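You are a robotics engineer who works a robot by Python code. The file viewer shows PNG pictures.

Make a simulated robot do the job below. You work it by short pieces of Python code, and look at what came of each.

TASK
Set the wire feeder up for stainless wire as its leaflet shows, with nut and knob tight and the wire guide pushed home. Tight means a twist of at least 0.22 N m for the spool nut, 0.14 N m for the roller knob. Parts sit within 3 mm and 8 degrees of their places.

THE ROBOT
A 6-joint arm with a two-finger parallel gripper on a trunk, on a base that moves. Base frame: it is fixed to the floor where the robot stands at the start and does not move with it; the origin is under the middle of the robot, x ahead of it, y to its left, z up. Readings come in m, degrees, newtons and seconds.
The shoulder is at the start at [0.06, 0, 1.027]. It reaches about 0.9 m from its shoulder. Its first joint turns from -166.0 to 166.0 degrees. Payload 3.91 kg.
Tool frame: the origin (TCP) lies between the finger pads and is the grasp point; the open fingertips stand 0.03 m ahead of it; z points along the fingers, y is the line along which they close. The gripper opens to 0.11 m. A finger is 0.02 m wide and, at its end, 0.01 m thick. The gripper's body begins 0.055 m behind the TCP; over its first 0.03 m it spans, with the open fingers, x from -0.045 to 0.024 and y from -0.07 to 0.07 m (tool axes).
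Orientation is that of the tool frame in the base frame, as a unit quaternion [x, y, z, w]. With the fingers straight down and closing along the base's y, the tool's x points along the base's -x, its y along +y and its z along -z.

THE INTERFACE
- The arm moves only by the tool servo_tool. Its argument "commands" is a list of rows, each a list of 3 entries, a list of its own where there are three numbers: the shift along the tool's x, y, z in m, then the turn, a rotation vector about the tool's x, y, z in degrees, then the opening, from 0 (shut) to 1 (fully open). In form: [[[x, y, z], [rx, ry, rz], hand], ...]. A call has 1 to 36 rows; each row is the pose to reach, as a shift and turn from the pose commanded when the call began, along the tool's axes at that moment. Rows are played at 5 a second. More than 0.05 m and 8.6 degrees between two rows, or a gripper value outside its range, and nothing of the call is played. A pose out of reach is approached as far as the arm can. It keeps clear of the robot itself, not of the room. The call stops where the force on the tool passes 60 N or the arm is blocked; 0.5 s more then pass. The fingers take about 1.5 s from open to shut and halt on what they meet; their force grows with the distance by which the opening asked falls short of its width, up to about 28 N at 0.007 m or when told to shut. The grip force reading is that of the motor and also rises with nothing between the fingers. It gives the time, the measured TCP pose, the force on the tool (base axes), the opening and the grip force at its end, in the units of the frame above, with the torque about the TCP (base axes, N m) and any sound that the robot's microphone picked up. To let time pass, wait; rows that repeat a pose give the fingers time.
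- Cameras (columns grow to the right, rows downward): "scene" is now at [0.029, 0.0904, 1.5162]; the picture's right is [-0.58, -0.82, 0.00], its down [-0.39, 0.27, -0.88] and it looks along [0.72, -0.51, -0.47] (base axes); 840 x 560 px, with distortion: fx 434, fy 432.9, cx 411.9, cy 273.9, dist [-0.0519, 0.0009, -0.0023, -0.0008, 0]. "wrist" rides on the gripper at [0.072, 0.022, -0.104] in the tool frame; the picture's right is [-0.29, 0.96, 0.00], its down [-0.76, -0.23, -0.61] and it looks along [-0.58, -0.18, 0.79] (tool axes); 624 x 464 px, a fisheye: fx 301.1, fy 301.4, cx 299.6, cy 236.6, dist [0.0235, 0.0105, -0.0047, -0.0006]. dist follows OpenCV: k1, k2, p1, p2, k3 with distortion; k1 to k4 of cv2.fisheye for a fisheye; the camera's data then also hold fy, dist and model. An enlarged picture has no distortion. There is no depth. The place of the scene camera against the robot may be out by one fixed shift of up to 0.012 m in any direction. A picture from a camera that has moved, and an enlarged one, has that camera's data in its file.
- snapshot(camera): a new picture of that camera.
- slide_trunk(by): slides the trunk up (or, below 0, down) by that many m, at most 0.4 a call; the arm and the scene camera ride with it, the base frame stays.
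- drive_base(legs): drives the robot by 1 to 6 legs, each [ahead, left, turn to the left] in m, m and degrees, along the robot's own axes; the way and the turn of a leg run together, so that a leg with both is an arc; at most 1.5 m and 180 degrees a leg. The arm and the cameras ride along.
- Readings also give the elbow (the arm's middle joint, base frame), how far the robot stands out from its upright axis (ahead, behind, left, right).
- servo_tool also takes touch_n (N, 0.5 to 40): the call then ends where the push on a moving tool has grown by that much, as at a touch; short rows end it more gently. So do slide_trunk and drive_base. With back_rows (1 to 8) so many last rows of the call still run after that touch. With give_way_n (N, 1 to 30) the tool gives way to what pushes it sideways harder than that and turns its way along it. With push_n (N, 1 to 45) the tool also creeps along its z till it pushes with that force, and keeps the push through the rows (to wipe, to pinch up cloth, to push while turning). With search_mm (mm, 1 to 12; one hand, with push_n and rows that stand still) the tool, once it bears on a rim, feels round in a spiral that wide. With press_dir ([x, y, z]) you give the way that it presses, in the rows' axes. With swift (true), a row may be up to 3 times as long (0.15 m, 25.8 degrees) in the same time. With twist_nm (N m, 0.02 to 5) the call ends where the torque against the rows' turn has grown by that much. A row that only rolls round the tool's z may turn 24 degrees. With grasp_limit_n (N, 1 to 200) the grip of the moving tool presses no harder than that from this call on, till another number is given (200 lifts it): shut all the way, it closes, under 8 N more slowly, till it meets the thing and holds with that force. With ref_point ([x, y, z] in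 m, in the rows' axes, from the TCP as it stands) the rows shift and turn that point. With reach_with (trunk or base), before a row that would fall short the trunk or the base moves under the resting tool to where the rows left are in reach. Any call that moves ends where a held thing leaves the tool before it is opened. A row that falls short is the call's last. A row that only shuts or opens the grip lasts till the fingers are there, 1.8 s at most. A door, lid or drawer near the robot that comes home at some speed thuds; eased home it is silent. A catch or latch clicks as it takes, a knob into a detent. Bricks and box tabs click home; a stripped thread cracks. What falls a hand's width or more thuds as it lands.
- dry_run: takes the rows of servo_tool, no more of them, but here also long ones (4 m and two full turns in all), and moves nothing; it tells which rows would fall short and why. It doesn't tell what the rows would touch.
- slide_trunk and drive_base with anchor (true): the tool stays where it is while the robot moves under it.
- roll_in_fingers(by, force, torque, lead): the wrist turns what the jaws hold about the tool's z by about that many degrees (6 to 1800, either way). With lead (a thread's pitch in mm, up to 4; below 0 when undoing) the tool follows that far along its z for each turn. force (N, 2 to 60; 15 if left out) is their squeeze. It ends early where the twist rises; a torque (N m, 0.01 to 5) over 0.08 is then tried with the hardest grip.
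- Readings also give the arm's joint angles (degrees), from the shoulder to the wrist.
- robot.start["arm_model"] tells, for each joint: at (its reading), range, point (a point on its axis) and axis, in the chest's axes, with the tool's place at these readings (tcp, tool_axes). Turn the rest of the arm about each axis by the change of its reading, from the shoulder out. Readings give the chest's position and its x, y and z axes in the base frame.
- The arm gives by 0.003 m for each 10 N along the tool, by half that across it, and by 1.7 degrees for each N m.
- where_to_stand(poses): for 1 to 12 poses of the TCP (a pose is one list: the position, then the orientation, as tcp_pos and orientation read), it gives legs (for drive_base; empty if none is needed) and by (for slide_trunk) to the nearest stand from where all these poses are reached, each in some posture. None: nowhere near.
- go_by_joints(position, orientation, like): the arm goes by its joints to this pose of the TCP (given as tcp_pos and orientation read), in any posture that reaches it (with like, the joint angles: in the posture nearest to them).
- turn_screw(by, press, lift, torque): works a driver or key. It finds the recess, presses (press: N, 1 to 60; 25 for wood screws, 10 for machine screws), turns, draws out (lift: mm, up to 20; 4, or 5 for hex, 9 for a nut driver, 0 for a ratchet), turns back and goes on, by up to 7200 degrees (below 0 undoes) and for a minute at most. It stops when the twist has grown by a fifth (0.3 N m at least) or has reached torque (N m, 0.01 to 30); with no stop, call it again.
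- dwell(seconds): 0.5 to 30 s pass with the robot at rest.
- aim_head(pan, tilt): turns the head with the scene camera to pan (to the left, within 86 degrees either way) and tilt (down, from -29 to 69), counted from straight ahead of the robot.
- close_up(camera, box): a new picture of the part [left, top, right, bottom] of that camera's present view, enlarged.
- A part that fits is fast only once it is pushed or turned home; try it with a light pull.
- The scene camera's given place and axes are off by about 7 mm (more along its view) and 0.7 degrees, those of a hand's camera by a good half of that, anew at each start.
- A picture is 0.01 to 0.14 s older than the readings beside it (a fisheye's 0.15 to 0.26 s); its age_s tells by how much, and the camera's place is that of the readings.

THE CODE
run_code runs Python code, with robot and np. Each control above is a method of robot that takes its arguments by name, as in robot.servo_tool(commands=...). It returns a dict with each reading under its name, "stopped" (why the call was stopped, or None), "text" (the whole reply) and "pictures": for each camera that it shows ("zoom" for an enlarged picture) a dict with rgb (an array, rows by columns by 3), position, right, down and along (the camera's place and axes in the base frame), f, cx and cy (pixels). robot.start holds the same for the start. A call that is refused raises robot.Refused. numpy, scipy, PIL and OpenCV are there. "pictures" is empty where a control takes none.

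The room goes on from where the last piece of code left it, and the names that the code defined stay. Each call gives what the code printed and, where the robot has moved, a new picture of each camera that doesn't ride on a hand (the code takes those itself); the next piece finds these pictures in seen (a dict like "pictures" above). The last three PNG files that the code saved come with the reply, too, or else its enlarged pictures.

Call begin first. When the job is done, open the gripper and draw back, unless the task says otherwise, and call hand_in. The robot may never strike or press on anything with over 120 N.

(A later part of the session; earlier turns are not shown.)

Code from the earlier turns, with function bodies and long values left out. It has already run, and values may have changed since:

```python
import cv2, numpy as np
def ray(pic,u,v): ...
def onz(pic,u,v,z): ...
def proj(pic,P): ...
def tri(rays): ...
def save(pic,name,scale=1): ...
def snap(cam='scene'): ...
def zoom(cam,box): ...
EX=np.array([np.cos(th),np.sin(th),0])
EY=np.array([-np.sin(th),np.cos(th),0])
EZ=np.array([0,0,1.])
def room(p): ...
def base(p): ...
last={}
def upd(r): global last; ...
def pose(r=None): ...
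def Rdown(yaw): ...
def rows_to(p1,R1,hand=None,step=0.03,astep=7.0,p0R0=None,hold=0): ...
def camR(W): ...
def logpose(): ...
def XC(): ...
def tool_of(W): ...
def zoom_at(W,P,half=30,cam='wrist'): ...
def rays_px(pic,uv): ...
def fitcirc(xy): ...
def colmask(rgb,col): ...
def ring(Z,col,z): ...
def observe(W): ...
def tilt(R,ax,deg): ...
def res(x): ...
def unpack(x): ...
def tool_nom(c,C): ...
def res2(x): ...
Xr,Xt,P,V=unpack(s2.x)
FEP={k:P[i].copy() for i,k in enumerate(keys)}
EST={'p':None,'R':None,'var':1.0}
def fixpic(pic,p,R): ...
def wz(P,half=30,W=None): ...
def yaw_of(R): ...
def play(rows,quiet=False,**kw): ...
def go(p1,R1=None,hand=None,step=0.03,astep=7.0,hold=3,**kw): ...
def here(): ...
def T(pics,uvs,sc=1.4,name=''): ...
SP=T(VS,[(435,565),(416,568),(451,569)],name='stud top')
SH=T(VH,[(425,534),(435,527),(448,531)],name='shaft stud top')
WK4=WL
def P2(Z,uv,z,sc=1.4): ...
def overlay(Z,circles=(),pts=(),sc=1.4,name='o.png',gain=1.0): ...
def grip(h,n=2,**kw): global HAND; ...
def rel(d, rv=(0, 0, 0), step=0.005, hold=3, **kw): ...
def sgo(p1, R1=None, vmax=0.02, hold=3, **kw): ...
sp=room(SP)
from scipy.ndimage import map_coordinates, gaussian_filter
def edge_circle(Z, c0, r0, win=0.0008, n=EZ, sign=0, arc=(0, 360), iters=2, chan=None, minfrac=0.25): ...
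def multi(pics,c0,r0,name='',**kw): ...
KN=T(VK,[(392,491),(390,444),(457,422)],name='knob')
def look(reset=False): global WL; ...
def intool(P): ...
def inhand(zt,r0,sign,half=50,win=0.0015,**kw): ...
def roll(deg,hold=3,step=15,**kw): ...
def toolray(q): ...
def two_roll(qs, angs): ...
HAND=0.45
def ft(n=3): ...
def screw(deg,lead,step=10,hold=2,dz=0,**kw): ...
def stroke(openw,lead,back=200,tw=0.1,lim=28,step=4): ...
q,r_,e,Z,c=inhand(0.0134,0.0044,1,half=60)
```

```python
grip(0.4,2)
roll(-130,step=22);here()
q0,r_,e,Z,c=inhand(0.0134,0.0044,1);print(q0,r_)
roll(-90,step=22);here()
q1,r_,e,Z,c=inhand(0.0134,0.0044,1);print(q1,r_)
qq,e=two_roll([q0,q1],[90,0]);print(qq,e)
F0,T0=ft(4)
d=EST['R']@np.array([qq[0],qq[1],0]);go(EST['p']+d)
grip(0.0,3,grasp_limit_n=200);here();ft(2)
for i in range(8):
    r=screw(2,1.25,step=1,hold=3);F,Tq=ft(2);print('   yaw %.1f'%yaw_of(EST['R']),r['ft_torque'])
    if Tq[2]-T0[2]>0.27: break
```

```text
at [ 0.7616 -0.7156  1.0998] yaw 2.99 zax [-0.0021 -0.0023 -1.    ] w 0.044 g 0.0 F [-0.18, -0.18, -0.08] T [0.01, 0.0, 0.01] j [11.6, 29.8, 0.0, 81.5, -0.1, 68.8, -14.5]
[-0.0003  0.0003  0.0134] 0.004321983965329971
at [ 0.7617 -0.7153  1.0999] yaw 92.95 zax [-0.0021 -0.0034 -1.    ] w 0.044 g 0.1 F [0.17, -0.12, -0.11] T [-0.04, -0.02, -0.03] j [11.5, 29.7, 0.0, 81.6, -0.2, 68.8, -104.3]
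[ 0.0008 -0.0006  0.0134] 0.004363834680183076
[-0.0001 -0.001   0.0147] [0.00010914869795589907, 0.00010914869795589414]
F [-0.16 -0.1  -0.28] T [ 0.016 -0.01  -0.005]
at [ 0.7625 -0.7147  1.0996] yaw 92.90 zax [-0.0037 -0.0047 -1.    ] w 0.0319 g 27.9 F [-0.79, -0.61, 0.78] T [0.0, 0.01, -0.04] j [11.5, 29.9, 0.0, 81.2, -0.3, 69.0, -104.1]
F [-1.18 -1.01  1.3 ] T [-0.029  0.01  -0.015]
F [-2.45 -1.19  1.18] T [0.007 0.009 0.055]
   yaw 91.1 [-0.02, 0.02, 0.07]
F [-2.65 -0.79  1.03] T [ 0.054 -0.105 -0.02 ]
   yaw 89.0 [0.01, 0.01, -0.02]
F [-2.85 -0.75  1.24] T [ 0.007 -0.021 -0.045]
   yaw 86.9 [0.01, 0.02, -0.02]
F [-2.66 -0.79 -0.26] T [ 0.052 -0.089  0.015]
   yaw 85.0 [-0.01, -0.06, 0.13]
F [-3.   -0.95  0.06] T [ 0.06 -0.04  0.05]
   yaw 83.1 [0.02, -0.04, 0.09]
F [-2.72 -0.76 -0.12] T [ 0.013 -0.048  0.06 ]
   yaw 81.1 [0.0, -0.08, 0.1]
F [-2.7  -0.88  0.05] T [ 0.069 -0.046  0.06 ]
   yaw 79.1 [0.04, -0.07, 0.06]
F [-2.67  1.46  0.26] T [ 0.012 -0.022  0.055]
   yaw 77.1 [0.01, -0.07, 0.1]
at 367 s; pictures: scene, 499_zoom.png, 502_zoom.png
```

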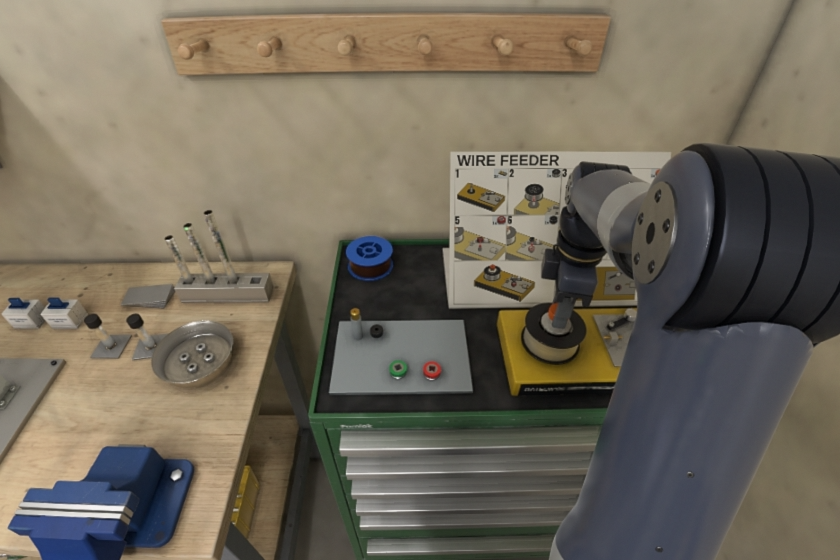

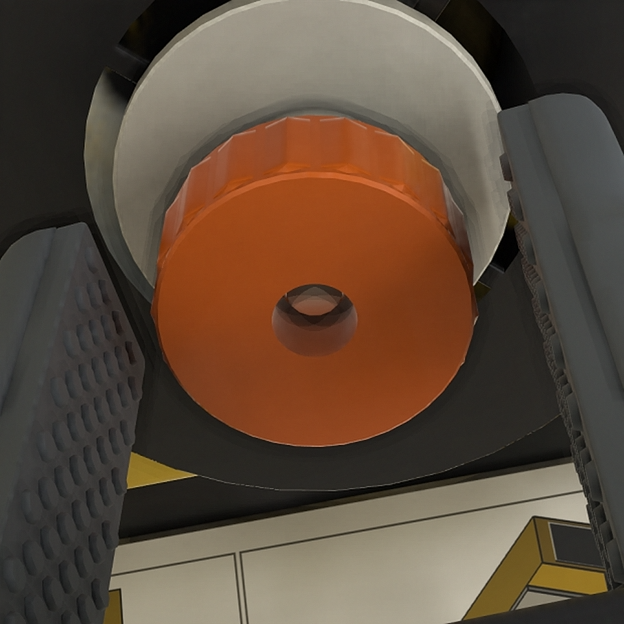

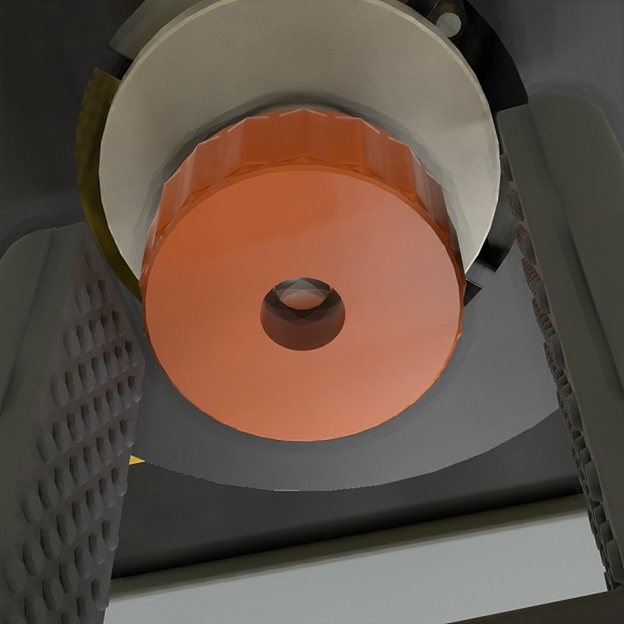

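```python
def tz(n=4):
    v=[];F=[]
    for i in range(n):
        r=upd(robot.dwell(seconds=0.5));v.append(r['ft_torque'][2]);F.append(r['mean force'])
    return np.array(v),room(np.mean(F,0))
for i in range(14):
    r=screw(5,1.25,step=1.25,hold=1,twist_nm=0.3);t1=r['ft_torque'][2];v,F=tz(3)
    print('yaw %.1f'%yaw_of(EST['R']),t1,v,np.round(F,1),r['width'])
    if r['stopped'] or v.mean()>0.27: break
```

```text
yaw 72.3 0.12 [0.07 0.1  0.04] [-2.9  1.2 -0.1] 0.0307
yaw 67.3 0.14 [0.06 0.05 0.06] [-3.2 -0.9  0.4] 0.0307
yaw 62.2 0.08 [0.07 0.14 0.05] [-2.8  1.4  0.3] 0.0307
yaw 57.3 0.16 [0.08 0.05 0.05] [-3.1 -0.5  1. ] 0.0307
yaw 52.4 0.1 [0.13 0.09 0.1 ] [-2.8 -0.4 -0.1] 0.0307
yaw 47.3 0.15 [0.11 0.08 0.08] [-2.9 -0.3 -0. ] 0.0306
yaw 42.4 0.16 [0.1  0.13 0.08] [-2.8 -0.7 -0.1] 0.0306
yaw 37.3 0.19 [0.1  0.06 0.11] [ 1.1 -1.4  1.8] 0.0306
yaw 32.3 0.12 [0.1  0.09 0.07] [ 1.2 -1.1  1.7] 0.0306
yaw 27.5 0.19 [0.26 0.09 0.1 ] [ 1.1 -1.2  1.7] 0.0306
yaw 22.4 0.24 [0.14 0.11 0.08] [ 0.4 -1.2 -0.2] 0.0306
yaw 17.3 0.29 [0.1  0.14 0.1 ] [-2.7 -0.2 -0.3] 0.0306
yaw 12.5 0.29 [0.17 0.09 0.08] [-2.8 -1.  -0.1] 0.0306
yaw 7.6 0.34 [0.15 0.12 0.09] [-2.1 -1.1 -0. ] 0.0306
at 411 s; pictures: scene
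```

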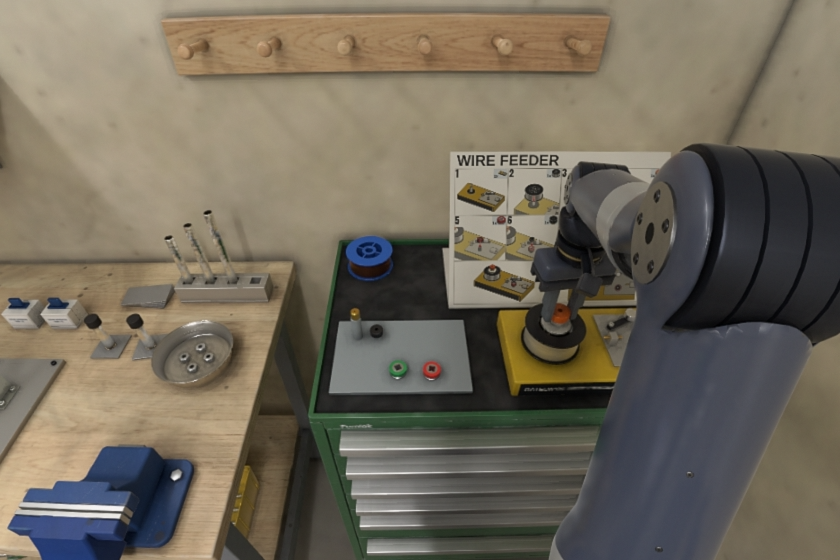

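```python
grip(0.4,2);v,F=tz(4);print('open',v)
grip(0.0,3);v,F=tz(3);print('shut',v,F,last['width'])
q,r_,e,Za,c=inhand(0.0145,0.0044,1,half=50);y0=yaw_of(EST['R'])
r=screw(12,1.25,step=0.5,hold=0,twist_nm=0.30);print(r['ft_torque'],'turned',y0-yaw_of(EST['R']),r['width'])
q,r_,e,Zb,c=inhand(0.0145,0.0044,1,half=50)
save(Za,'a.png',1.4);save(Zb,'b.png',1.4)
```

```text
open [-0.01 -0.02  0.   -0.01]
shut [0.05 0.04 0.05] [0.6948 0.8282 0.2367] 0.0305
STOPPED: stopped in row 4: the torque grew by the amount asked; the commanded pose is now the measured one
[0.01, -0.03, -0.05] turned 1.0284577032996083 0.0305
at 418 s; pictures: scene, a.png, b.png
```

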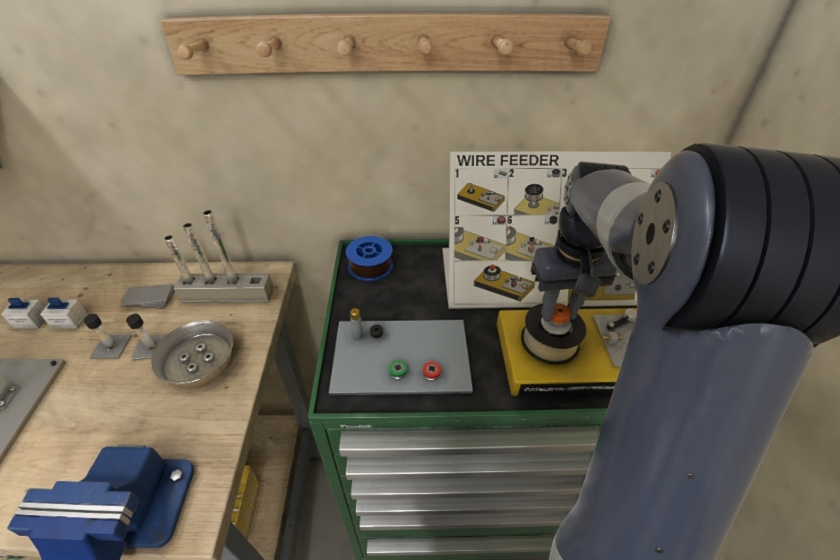

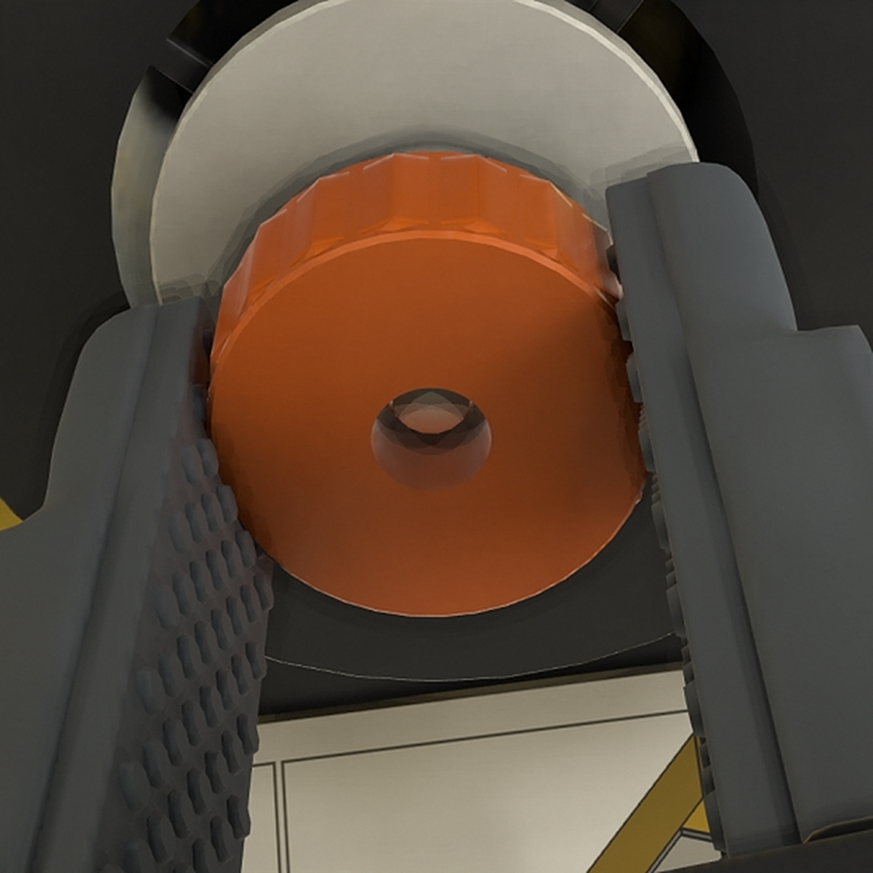

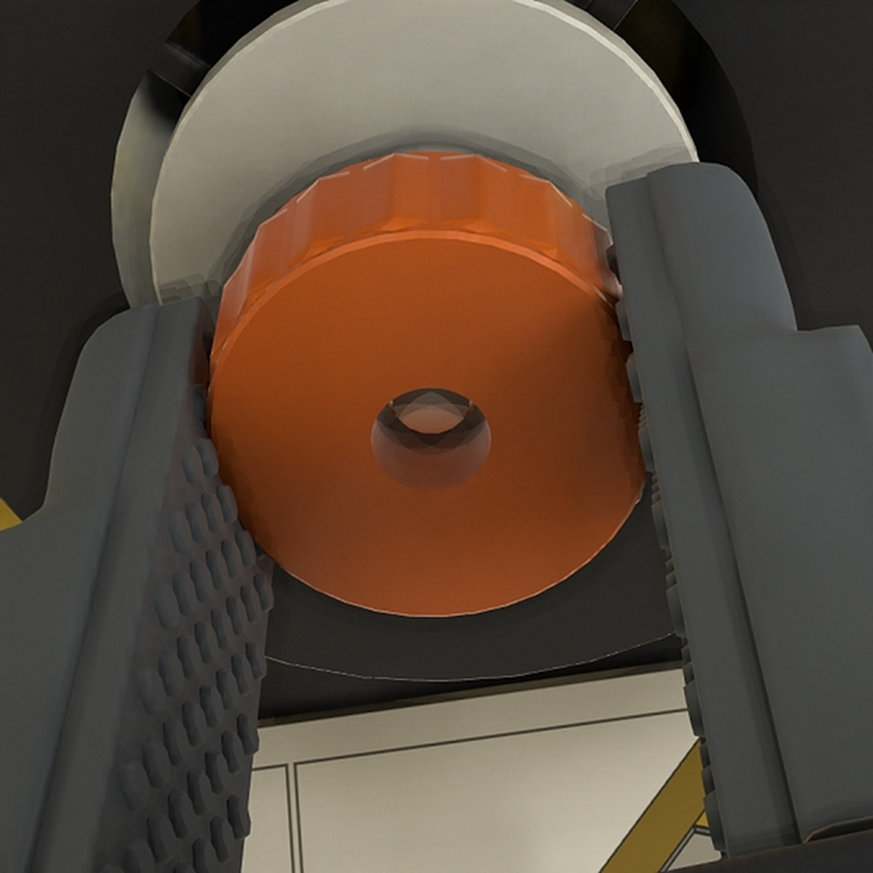

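```python
for i in range(2):
    r=screw(2.5,1.25,step=0.5,hold=0,twist_nm=0.45);print(r['ft_torque'],yaw_of(EST['R']),[l for l in r['text'].split('\n') if 'sound' in l])
    if r['stopped']: break
print(r['text'])
grip(0.45,2)
sgo(base([sp[0],sp[1],1.15]),Rdown(0),vmax=0.012);here()
Z=wz(SP,55);c,r_,e=edge_circle(Z,np.r_[SP[:2],1.0855],0.0044,sign=1,win=0.0015,iters=3);print(room(c),r_);overlay(Z,[(c,r_)])
Z=zoom('scene',[505,280,605,360]);save(Z,'s.png')
```

```text
[0.02, -0.01, 0.26] 3.811246154179969 []
[0.02, -0.01, 0.36] 1.6107576767610112 []
clock: 420.8
tcp_pos: [0.8627, -0.5875, 1.1017]
orientation: [-0.094, 0.996, -0.003, 0.0]
force: [1.1, -1.5, -0.2]
ft_torque: [0.02, -0.01, 0.36]
width: 0.0305
grasp_force: 27.9
joint angles: [11.4, 29.8, 0.0, 81.4, -0.4, 68.7, -13.1]
elbow: [0.5599, -0.5756, 1.4556]
joints allow a turn about the tool's z of: [180.0, -160.0]
trunk travel left (down, up): [-0.565, 0.025]
robot x, y, heading: [0.3402, -0.5754, 9.2]
stands out: [0.555, 0.296, 0.296, 0.296]
chest position: [0.346, -0.5757, 1.1251]
chest axes: [[0.9875, 0.1577, -0.0009], [-0.1577, 0.9875, -0.0001], [0.0008, 0.0002, 1.0]]
head pan, tilt: [0.0, 42.0]
at [ 0.7627 -0.7148  1.1499] yaw -0.05 zax [-0.0009  0.0001 -1.    ] w 0.0496 g 0.2 F [0.31, -0.11, 0.0] T [0.01, 0.02, 0.0] j [11.6, 26.8, 0.0, 76.6, 0.1, 76.6, -11.5]
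[ 0.7628 -0.7154  1.0855] 0.004350468878154069
at 424 s; pictures: scene, o.png, s.png
```

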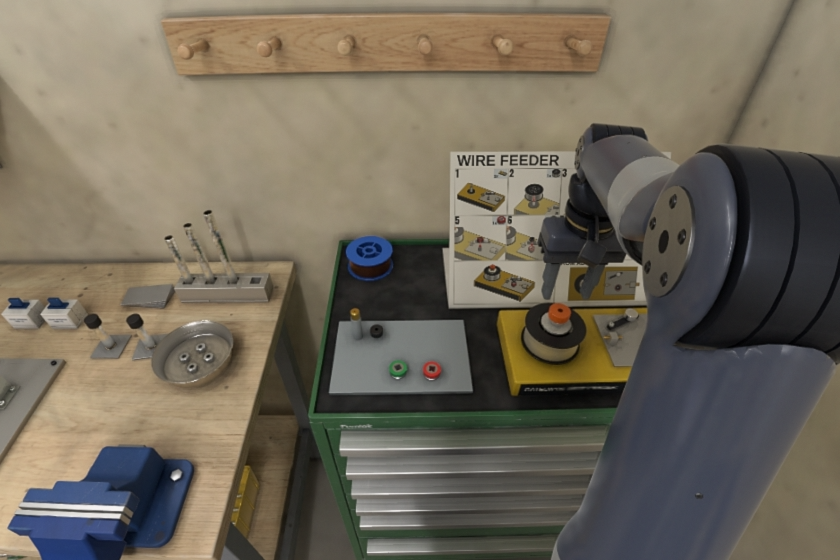

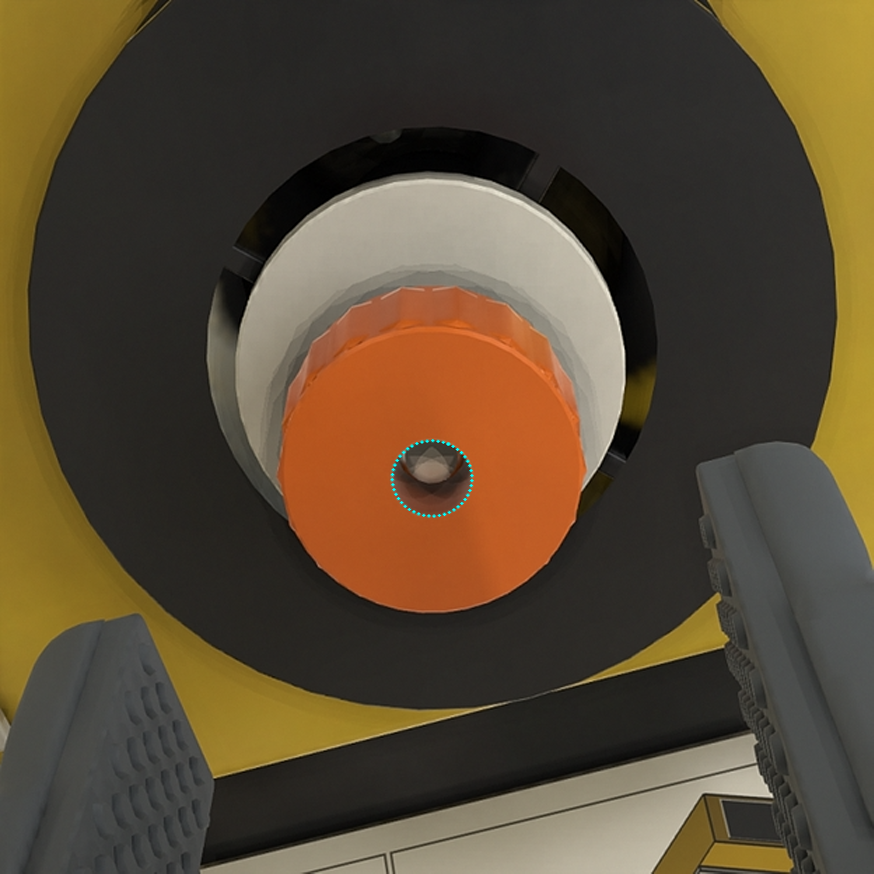

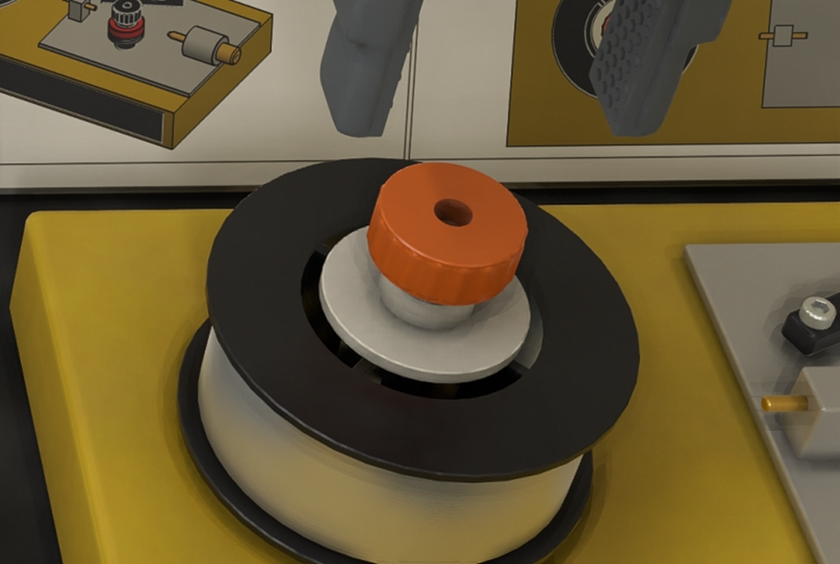

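```python
RD=FEP['red'].copy();rd=room(RD)
sgo(base([rd[0],-0.56,1.15]),Rdown(0),vmax=0.03)
sgo(base([rd[0]+0.03,rd[1],1.06]),Rdown(0),vmax=0.02);here()
Z=wz(RD,40);q=ring(Z,'red',RD[2]);print(room(q[0]),q[1:]);ZR=Z
overlay(Z,[(q[0],q[1])])
# neighbours of the shaft
print('pressure roller',T([WH3,WK4],[(343,283),(371,393)]))
save(WH1,'w1.png',1.4);save(WH2,'w2.png',1.4)
```

```text
at [ 0.7567 -0.5109  1.0597] yaw -0.09 zax [ 0.0032 -0.0007 -1.    ] w 0.0496 g 0.0 F [0.33, -0.11, -0.06] T [0.03, 0.04, -0.02] j [-14.1, 32.8, 0.0, 84.8, -0.1, 62.1, 14.4]
[ 0.7259 -0.5102  0.9817] (np.float64(0.009519339225940683), 2.9909598773970986e-05)
 [ 0.8089 -0.8708  1.0277] [0.43 0.43]
pressure roller [ 0.9352 -0.7335  1.0277]
at 429 s; pictures: scene, o.png, w1.png, w2.png
```

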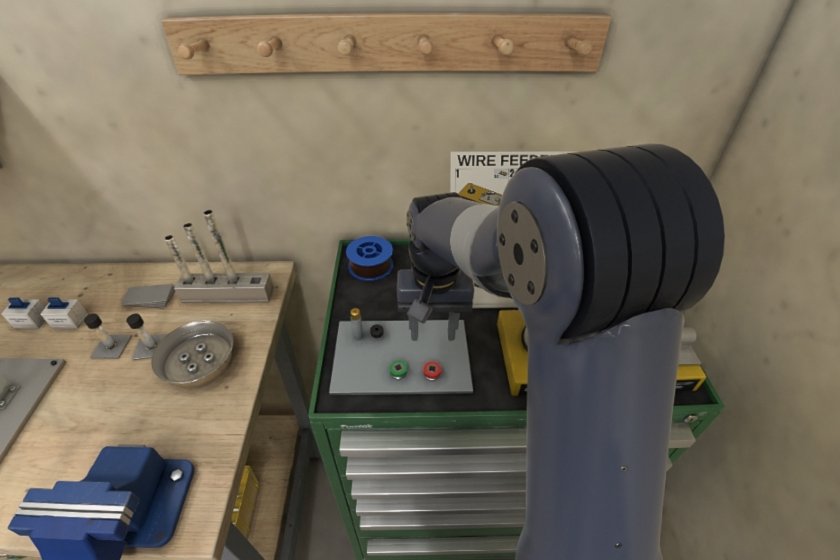

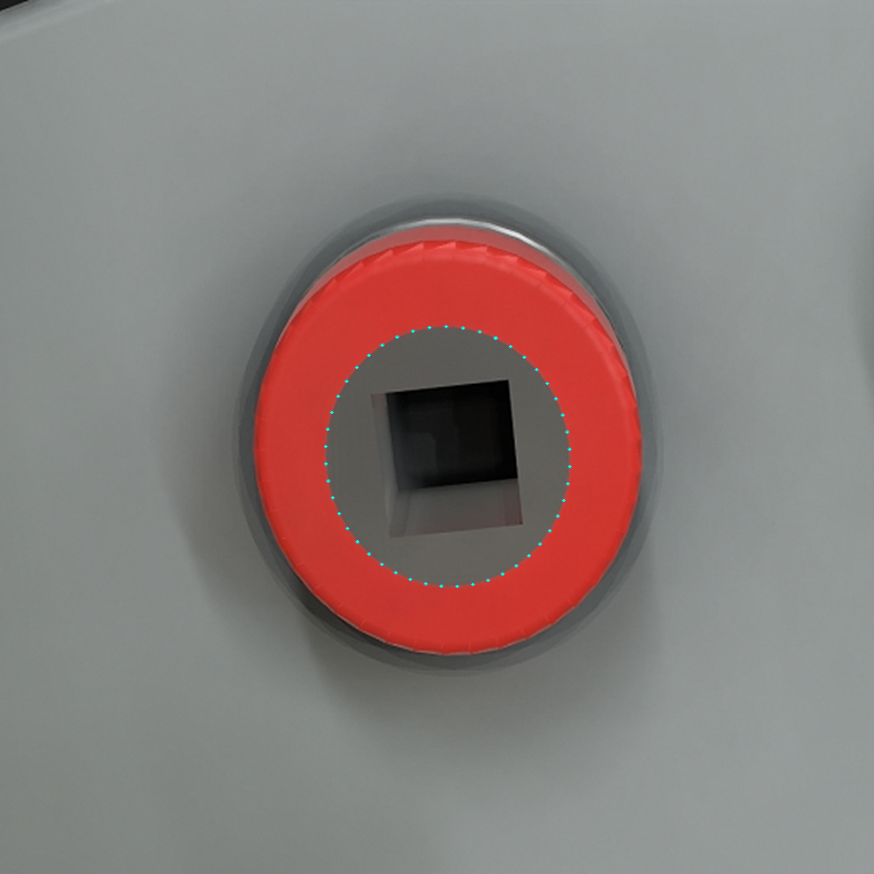

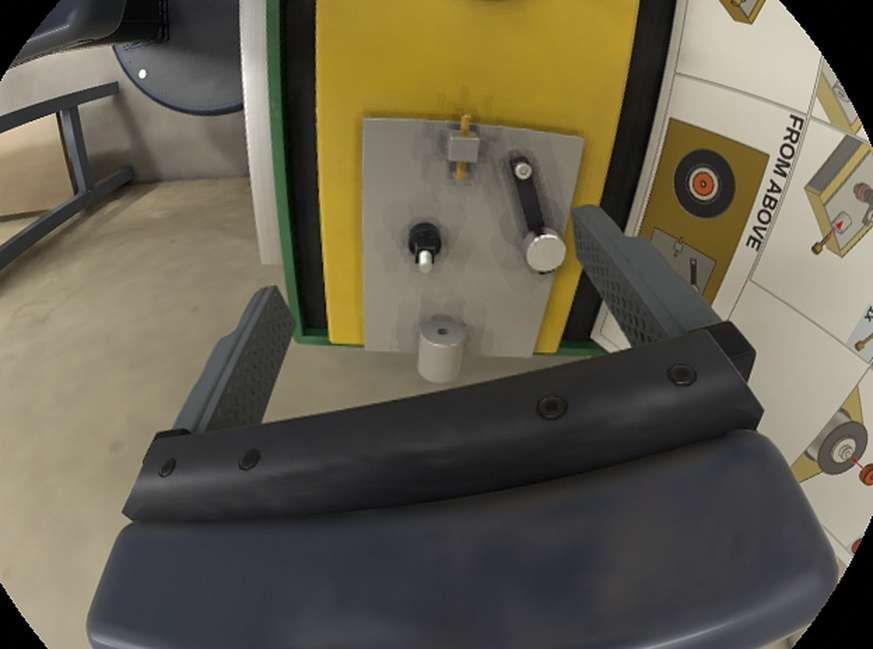

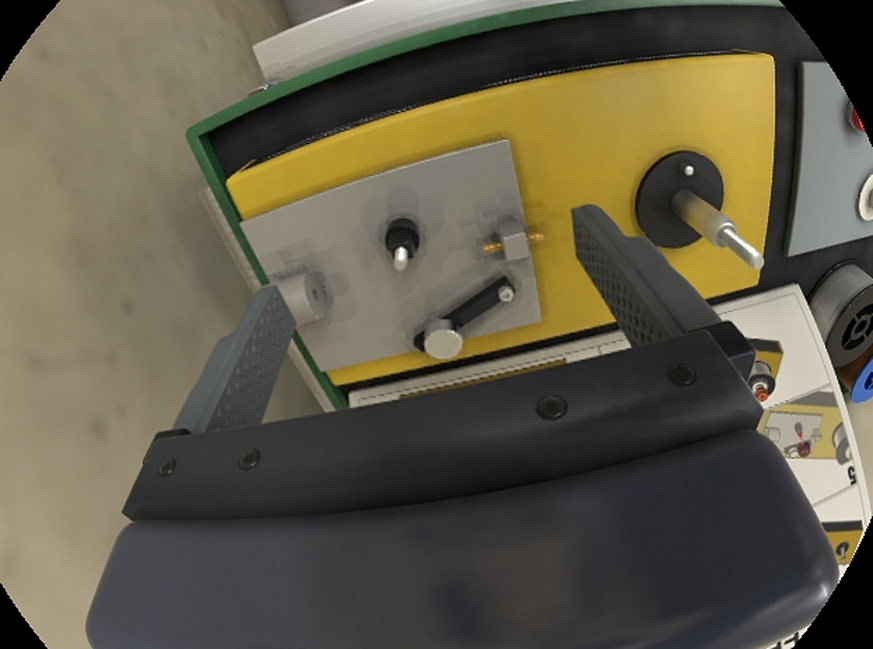

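```python
def sq_angle(Q):
    d=np.roll(Q,-1,0)-Q;a=(np.degrees(np.arctan2(d[:,1],d[:,0]))+45)%90-45
    return a,np.linalg.norm(d[:,:2],axis=1)
def edge_square(Z,c0,side,ang,win=0.0006):
    g=gaussian_filter(np.asarray(Z['rgb'],float).mean(2),0.8);out=[]
    for k in range(4):
        a=np.radians(ang+90*k);n=np.cos(a)*EX+np.sin(a)*EY;t=np.cross(EZ,n)
        s_=np.linspace(-0.4,0.4,40)*side;w=np.linspace(-win,win,61)
        Pts=c0+t*s_[:,None,None]+n*(side/2+w)[None,:,None]
        uv=proj(Z,Pts.reshape(-1,3));I=map_coordinates(g,[uv[:,1],uv[:,0]],order=1).reshape(40,-1)
        G=np.abs(np.gradient(I,axis=1));kk=G.argmax(1);pf=np.polyfit(s_,w[kk],1)
        out.append((ang-np.degrees(pf[0]),1000*(side/2+pf[1]),1000*np.std(w[kk]-np.polyval(pf,s_)),G.max(1).mean()))
    return np.array(out)
Q=P2(ZR,[(371,394),(509,380),(523,524),(388,537)],RD[2]);a,l=sq_angle(Q);print(a,l,Q.mean(0))
print(edge_square(ZR,q[0],0.0106,a.mean()))
AR=a.mean()
HAND=0.42
sgo(base([rd[0],rd[1],1.04]),Rdown(-90+AR),vmax=0.015);here()
r=go(base([rd[0],rd[1],0.9995]),Rdown(-90+AR),step=0.004,touch_n=3);here()
q,r_,e,Z,c=inhand(0.0178,0.0095,0,chan=(1,-1,0));print(q,r_,e);overlay(Z,[(c,r_)])
print(edge_square(Z,c,0.0106,AR))
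```

```text
[-11.0321 -10.6915 -11.1011 -11.5505] [0.0106 0.0106 0.0108 0.0106] [ 0.7259 -0.5102  0.9817]
[[-10.7774   5.293    0.0253   1.5281]
 [-10.5337   5.3165   0.0256   5.6202]
 [-10.5608   5.332    0.0212   7.1306]
 [ -7.7829   5.1265   0.2146   0.512 ]]
at [ 0.7267 -0.5106  1.0397] yaw -101.09 zax [ 0.0003 -0.0018 -1.    ] w 0.0464 g 0.0 F [-0.08, 0.08, -0.46] T [-0.02, -0.03, 0.01] j [-15.2, 30.9, 0.0, 91.8, -0.2, 57.2, 116.4]
at [ 0.7261 -0.5107  0.9994] yaw -101.06 zax [ 0.0006 -0.0019 -1.    ] w 0.0464 g 0.0 F [0.01, -0.2, 0.42] T [0.0, 0.04, -0.01] j [-15.2, 35.1, 0.0, 93.9, -0.3, 51.1, 116.4]
[ 0.0006 -0.0004  0.0178] 0.009452227655498406 2.085734301808214e-05
[[-10.7957   5.3005   0.0118   4.6267]
 [-10.8362   5.3155   0.0206   6.1595]
 [-10.769    5.2685   0.0147   2.5716]
 [-10.8698   5.2185   0.0165   3.4326]]
at 438 s; pictures: scene, o.png
```

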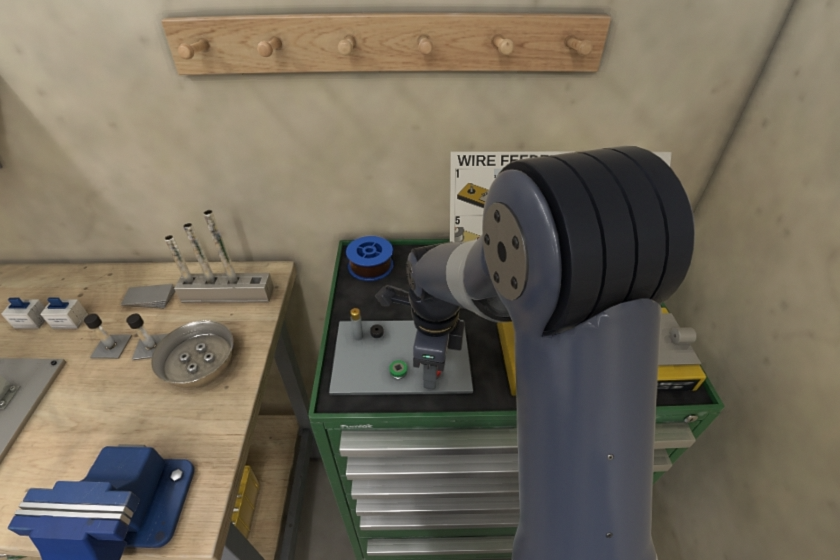

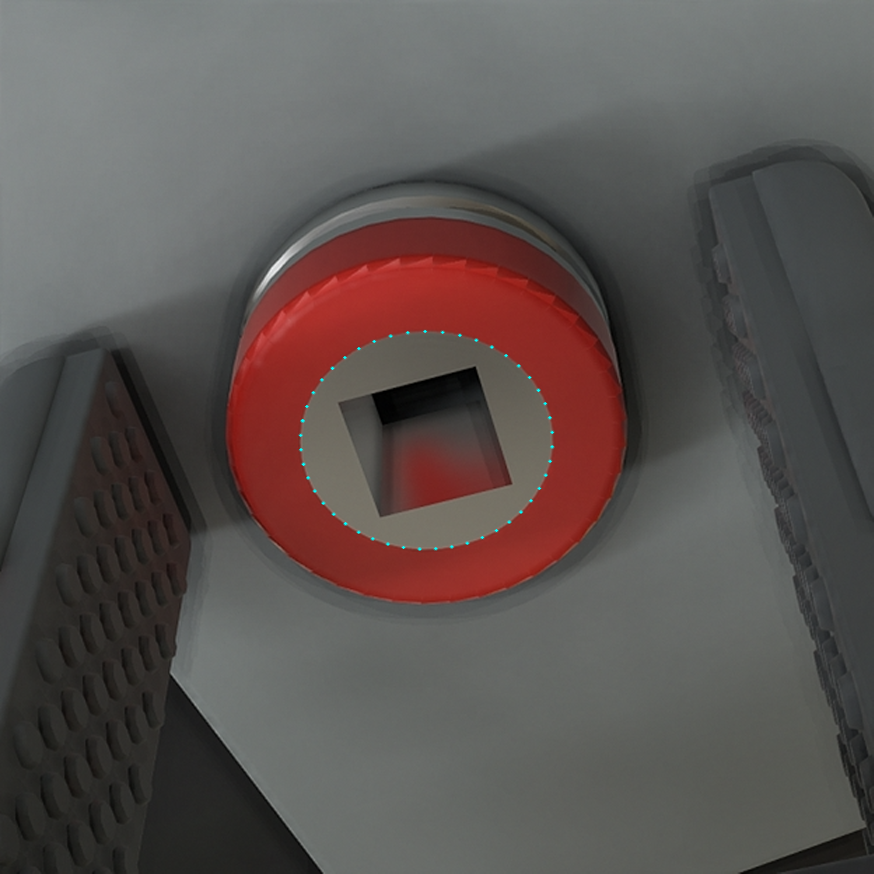

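```python
go(EST['p']+EST['R']@np.array([0.0002,-0.0004,0]))
grip(0.0,3,grasp_limit_n=22);here()
rel([0,0,0.03],step=0.005);here()
def scale_to(q,r_,rtrue): return Xt+(q-Xt)*rtrue/r_
q,r_,e,Z,c=inhand(0.0184,0.0095,0,chan=(1,-1,0));print(q,r_,e,scale_to(q,r_,0.0095));overlay(Z,[(c,r_)],name='z.png')
E=edge_square(Z,c,0.0106,AR);print(E,yaw_of(EST['R']))
sh=room(SH)
if last['width']>0.025:
    sgo(base([0.72,-0.53,1.16]),Rdown(-90),vmax=0.025)
    sgo(base([sh[0],sh[1]-0.022,1.16]),Rdown(-90),vmax=0.03)
    sgo(base([sh[0],sh[1]-0.024,1.088]),Rdown(-90),vmax=0.01);here()
    Z=wz(SH-[0,0,0.01],36);overlay(Z,[(SH,0.002)],[SH],gain=1.4);ZSH=Z
```

```text
at [ 0.7259 -0.5105  0.9993] yaw -101.28 zax [-0.0009 -0.0007 -1.    ] w 0.0291 g 20.6 F [0.14, 0.04, 0.11] T [-0.02, 0.02, -0.03] j [-15.1, 35.0, 0.0, 94.0, 0.1, 51.0, 116.6]
at [ 0.726  -0.5103  1.0291] yaw -101.38 zax [-0.0015  0.0002 -1.    ] w 0.0291 g 20.3 F [-0.05, -0.32, -0.54] T [-0.02, 0.02, 0.0] j [-15.1, 31.8, 0.0, 92.6, 0.1, 55.5, 116.7]
[-0.0005 -0.0001  0.0184] 0.009541900779402812 2.56303099331438e-05 [-0.0001 -0.0001  0.0179]
[[-11.1571   5.344    0.0154   2.4953]
 [-14.9045   5.276    0.1753   0.3047]
 [-11.1581   5.307    0.0168   1.9195]
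 [-11.2065   5.269    0.0177   2.0472]] -101.3848874351035
at [ 0.7443 -0.8983  1.0882] yaw -89.93 zax [ 0.0006  0.0003 -1.    ] w 0.0291 g 20.2 F [0.0, 0.03, -0.48] T [-0.01, -0.02, 0.01] j [32.6, 38.1, 0.0, 70.5, 0.1, 71.3, 57.3]
at 453 s; pictures: scene, z.png, o.png
```

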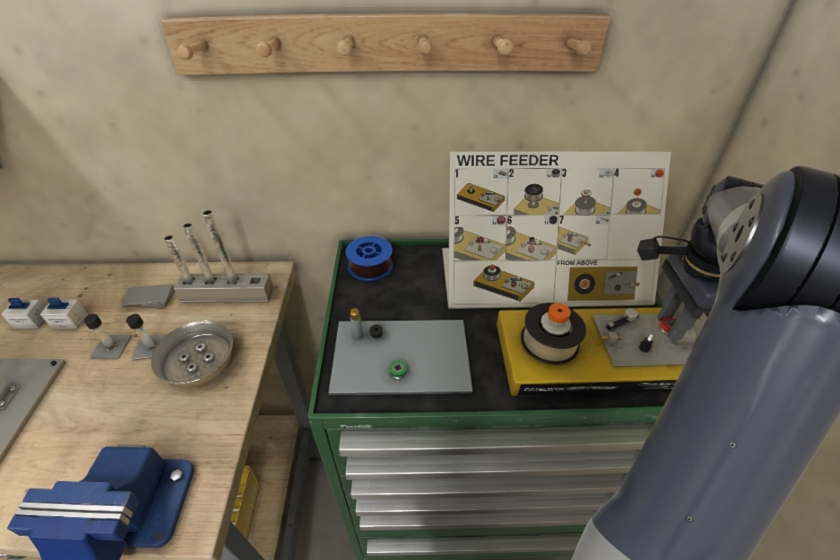

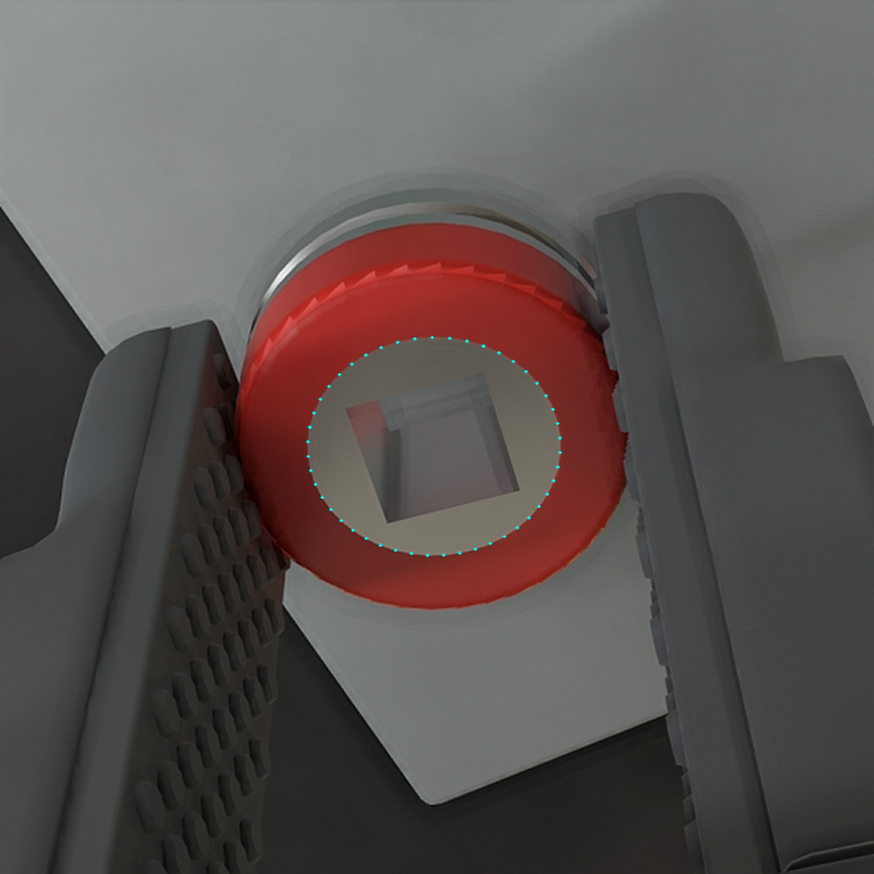

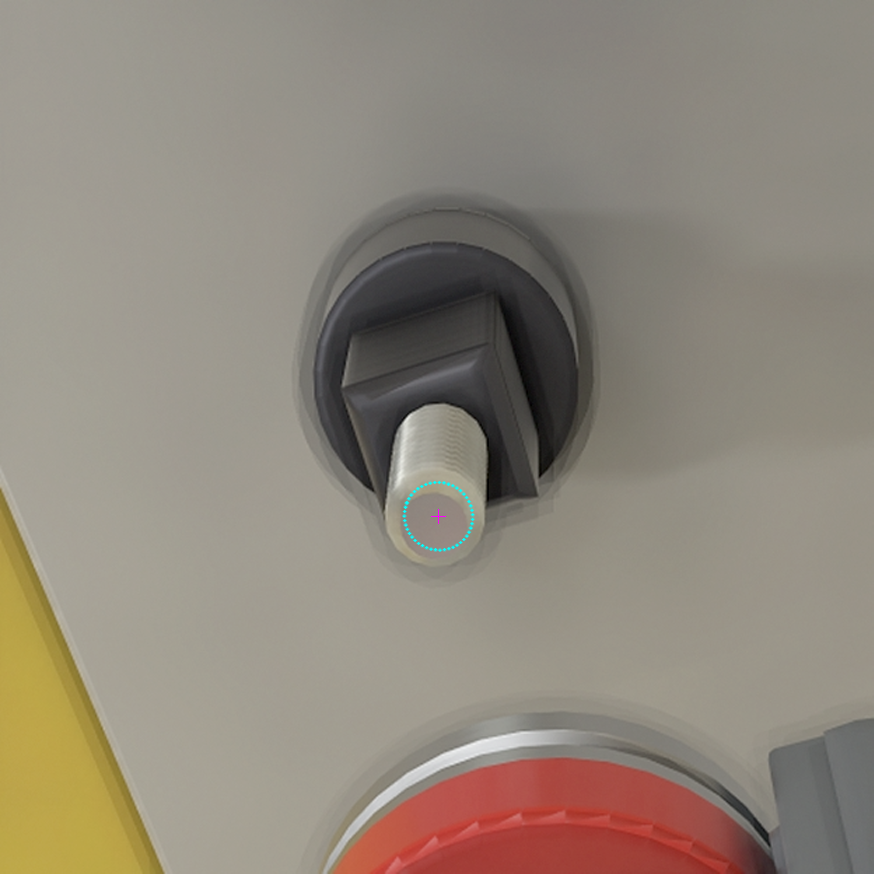

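```python
st=P2(ZSH,[(435,524)],SH[2])[0];print(st)
Q=P2(ZSH,[(342,388),(492,343),(537,497)],1.0315);print(Q,(Q[0]+Q[2])/2,sq_angle(Q)[0][:2])
tgt=[st[0]+0.0001,st[1]+0.0001]
sgo(base([*tgt,1.086]),Rdown(-89.8),vmax=0.008);here()
r=go(base([*tgt,1.069]),Rdown(-89.8),step=0.0015,touch_n=3);here()
q,r_,e,Z,c=inhand(0.018,0.0095,0,chan=(1,-1,0));print(scale_to(q,r_,0.0095));overlay(Z,[],[base(st)]);ZA=Z
```

```text
[ 0.7437 -0.8752  1.0466]
[[ 0.7386 -0.8703  1.0315]
 [ 0.7484 -0.8703  1.0315]
 [ 0.7484 -0.8803  1.0315]] [ 0.7435 -0.8753  1.0315] [-0.0841  0.1267]
at [ 0.7438 -0.8752  1.0857] yaw -89.85 zax [ 0.0009  0.0004 -1.    ] w 0.0291 g 20.0 F [0.0, 0.02, -0.55] T [0.02, -0.01, 0.06] j [30.5, 36.4, 0.0, 73.7, 0.1, 69.8, 59.4]
at [ 0.7438 -0.8749  1.0689] yaw -89.89 zax [ 0.0009 -0.     -1.    ] w 0.0291 g 20.6 F [0.11, -0.23, -0.64] T [0.0, 0.01, 0.01] j [30.4, 37.6, 0.0, 75.0, 0.1, 67.2, 59.5]
[-0.0002 -0.0001  0.0179]
at 458 s; pictures: scene, o.png
```

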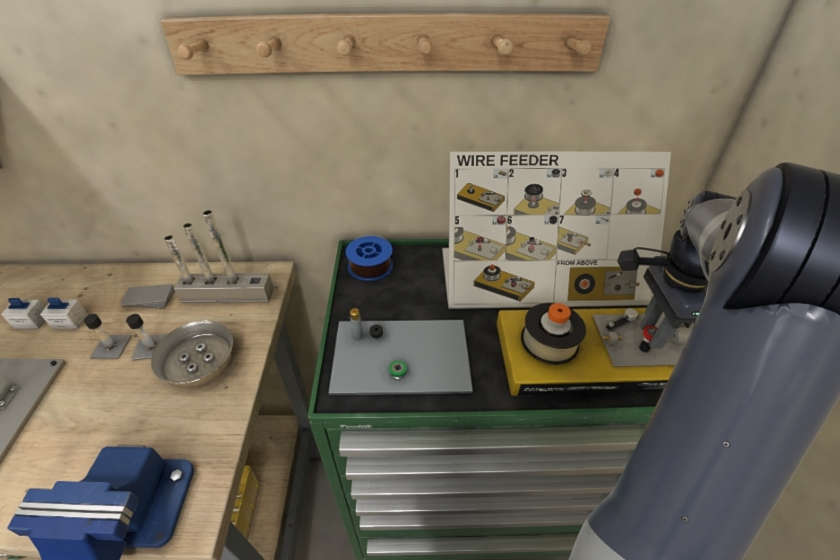

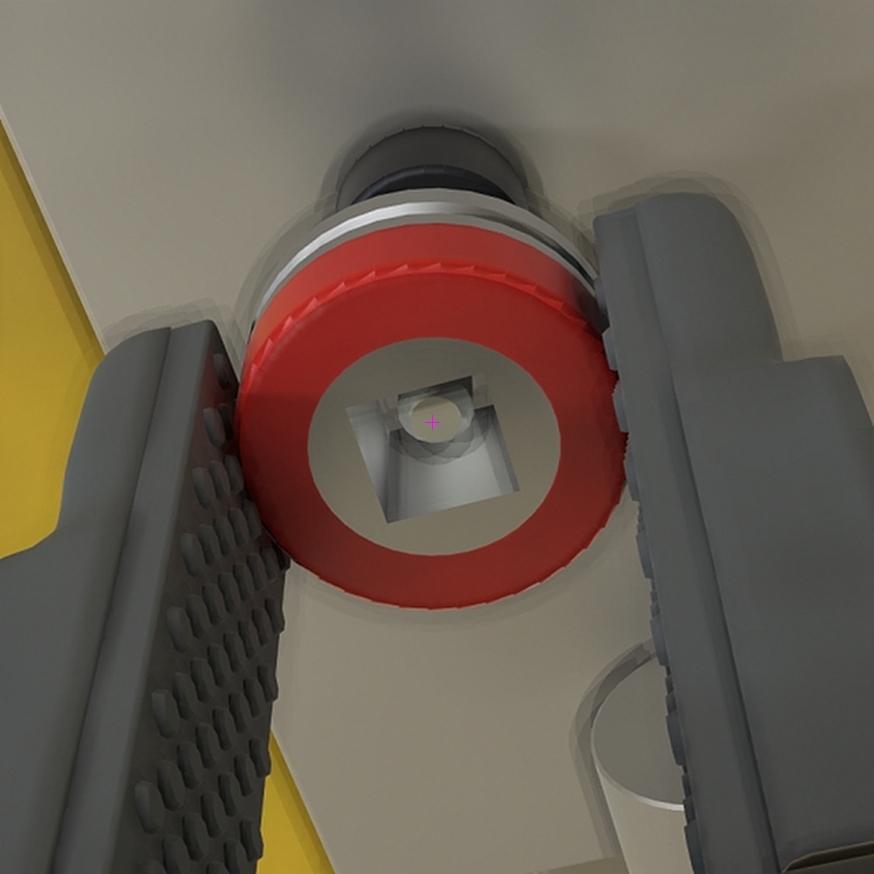

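```python
st2=P2(ZA,[(435,420)],SH[2])[0];print(st2)
tgt=[st2[0]+0.0001,st2[1]+0.0001]
r=go(base([*tgt,1.066]),Rdown(-89.8),step=0.001,touch_n=3);here()
if not r['stopped']:
    r=go(base([*tgt,1.047]),Rdown(-89.8),step=0.0006,touch_n=4);here()
ft(1)
q,r_,e,Z,c=inhand(0.018,0.0095,0,chan=(1,-1,0));print(scale_to(q,r_,0.0095),room(c));overlay(Z,[],[base(st2)]);ZA=Z
```

```text
[ 0.7439 -0.8751  1.0466]
at [ 0.7436 -0.8749  1.0661] yaw -89.86 zax [ 0.0011  0.0001 -1.    ] w 0.0291 g 20.8 F [-0.26, 0.31, -0.57] T [0.04, -0.01, -0.01] j [30.4, 37.6, 0.0, 75.4, 0.1, 66.8, 59.5]
STOPPED: stopped in row 31: the force on the tool changed by as much as was asked; the commanded pose now lies on the row's line, as far along as the tool got
at [ 0.7439 -0.875   1.0502] yaw -89.88 zax [-0.0068  0.0001 -1.    ] w 0.0291 g 20.5 F [0.0, -0.2, -0.8] T [0.0, -0.01, 0.0] j [30.3, 39.2, 0.0, 75.8, -0.2, 65.2, 59.7]
F [ 0.2   0.49 -0.47] T [0. 0. 0.]
[-0.0001 -0.0001  0.0178] [ 0.7437 -0.8753  1.0322]
at 467 s; pictures: scene, o.png
```

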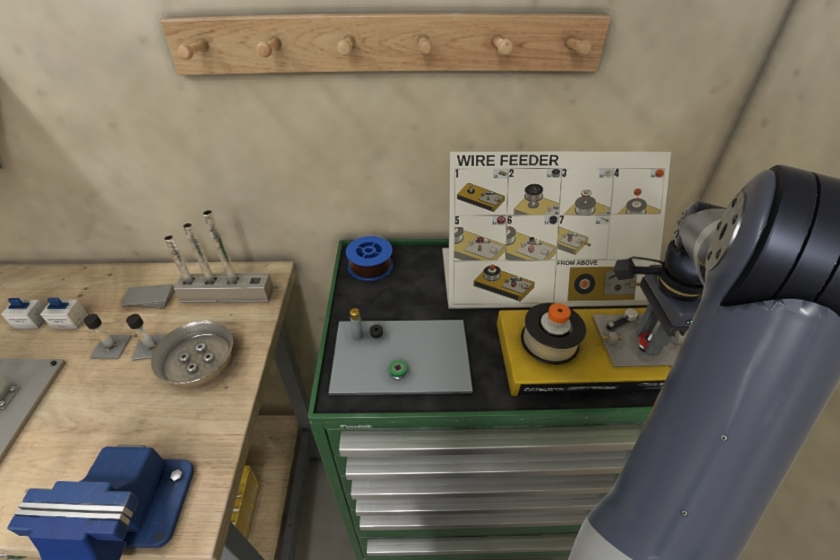

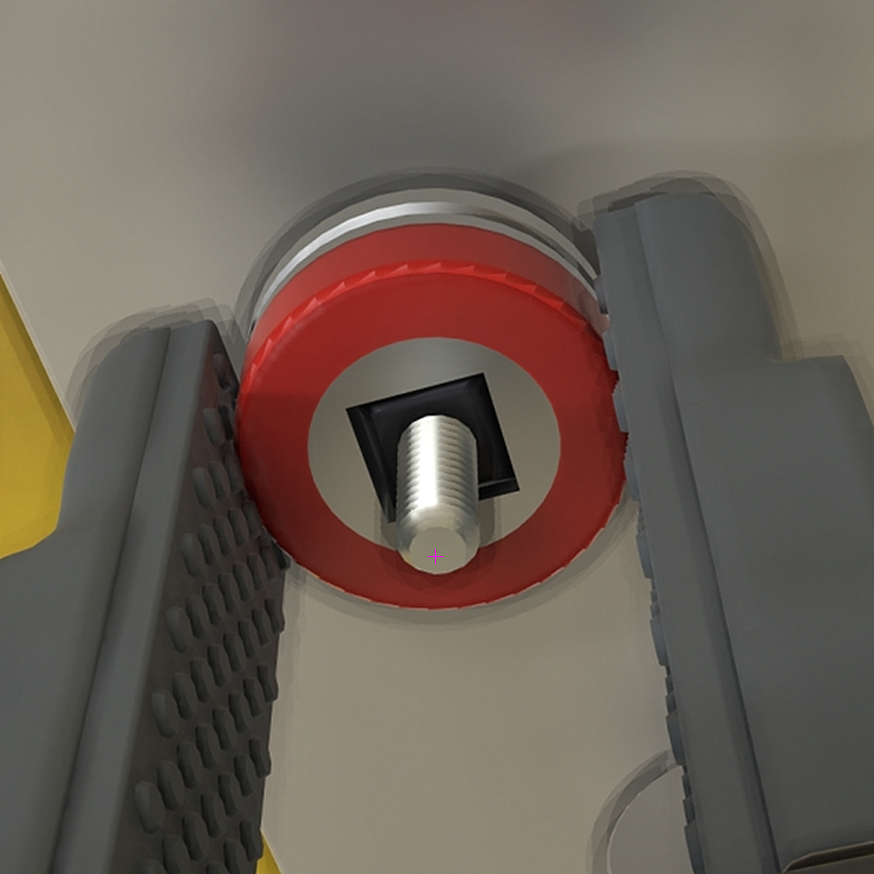

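```python
grip(0.38,2)
sgo(base([*tgt,1.10]),Rdown(-90),vmax=0.01);here()
Z=wz(SH-[0,0,0.012],36);q=ring(Z,'red',1.0325);print(q and (room(q[0]),q[1:]));overlay(Z,[],[SH],name='z.png')
sgo(base([0.74,-0.85,1.16]),Rdown(-70),vmax=0.02)
sgo(base([0.77,-0.50,1.16]),Rdown(0),vmax=0.035)
kn=room(KN)
sgo(base([kn[0],kn[1],1.09]),Rdown(90),vmax=0.02);here()
Z=wz(KN,40);c,r_,e=edge_circle(Z,KN,0.0034,sign=1,win=0.0015,iters=3);print(room(c),r_,e);overlay(Z,[(c,r_)],gain=1.4)
```

```text
at [ 0.7434 -0.8748  1.0997] yaw -89.92 zax [-0.0004  0.0001 -1.    ] w 0.0418 g 0.0 F [-0.25, -0.21, -0.21] T [0.02, 0.01, 0.03] j [30.4, 35.5, 0.0, 72.6, 0.0, 71.8, 59.5]
(array([ 0.7433, -0.8753,  1.0325]), (np.float64(0.009520336427849012), 2.829952564449378e-05))
at [ 0.8118 -0.4116  1.0902] yaw 90.03 zax [-0.0011 -0.0013 -1.    ] w 0.0418 g 0.1 F [0.08, -0.06, -0.04] T [0.0, -0.03, 0.02] j [-22.9, 42.5, 0.0, 62.6, 0.0, 75.0, -67.0]
[ 0.8115 -0.4124  0.986 ] 0.003360142384387845 2.8358925628524226e-05
at 481 s; pictures: scene, z.png, o.png
```

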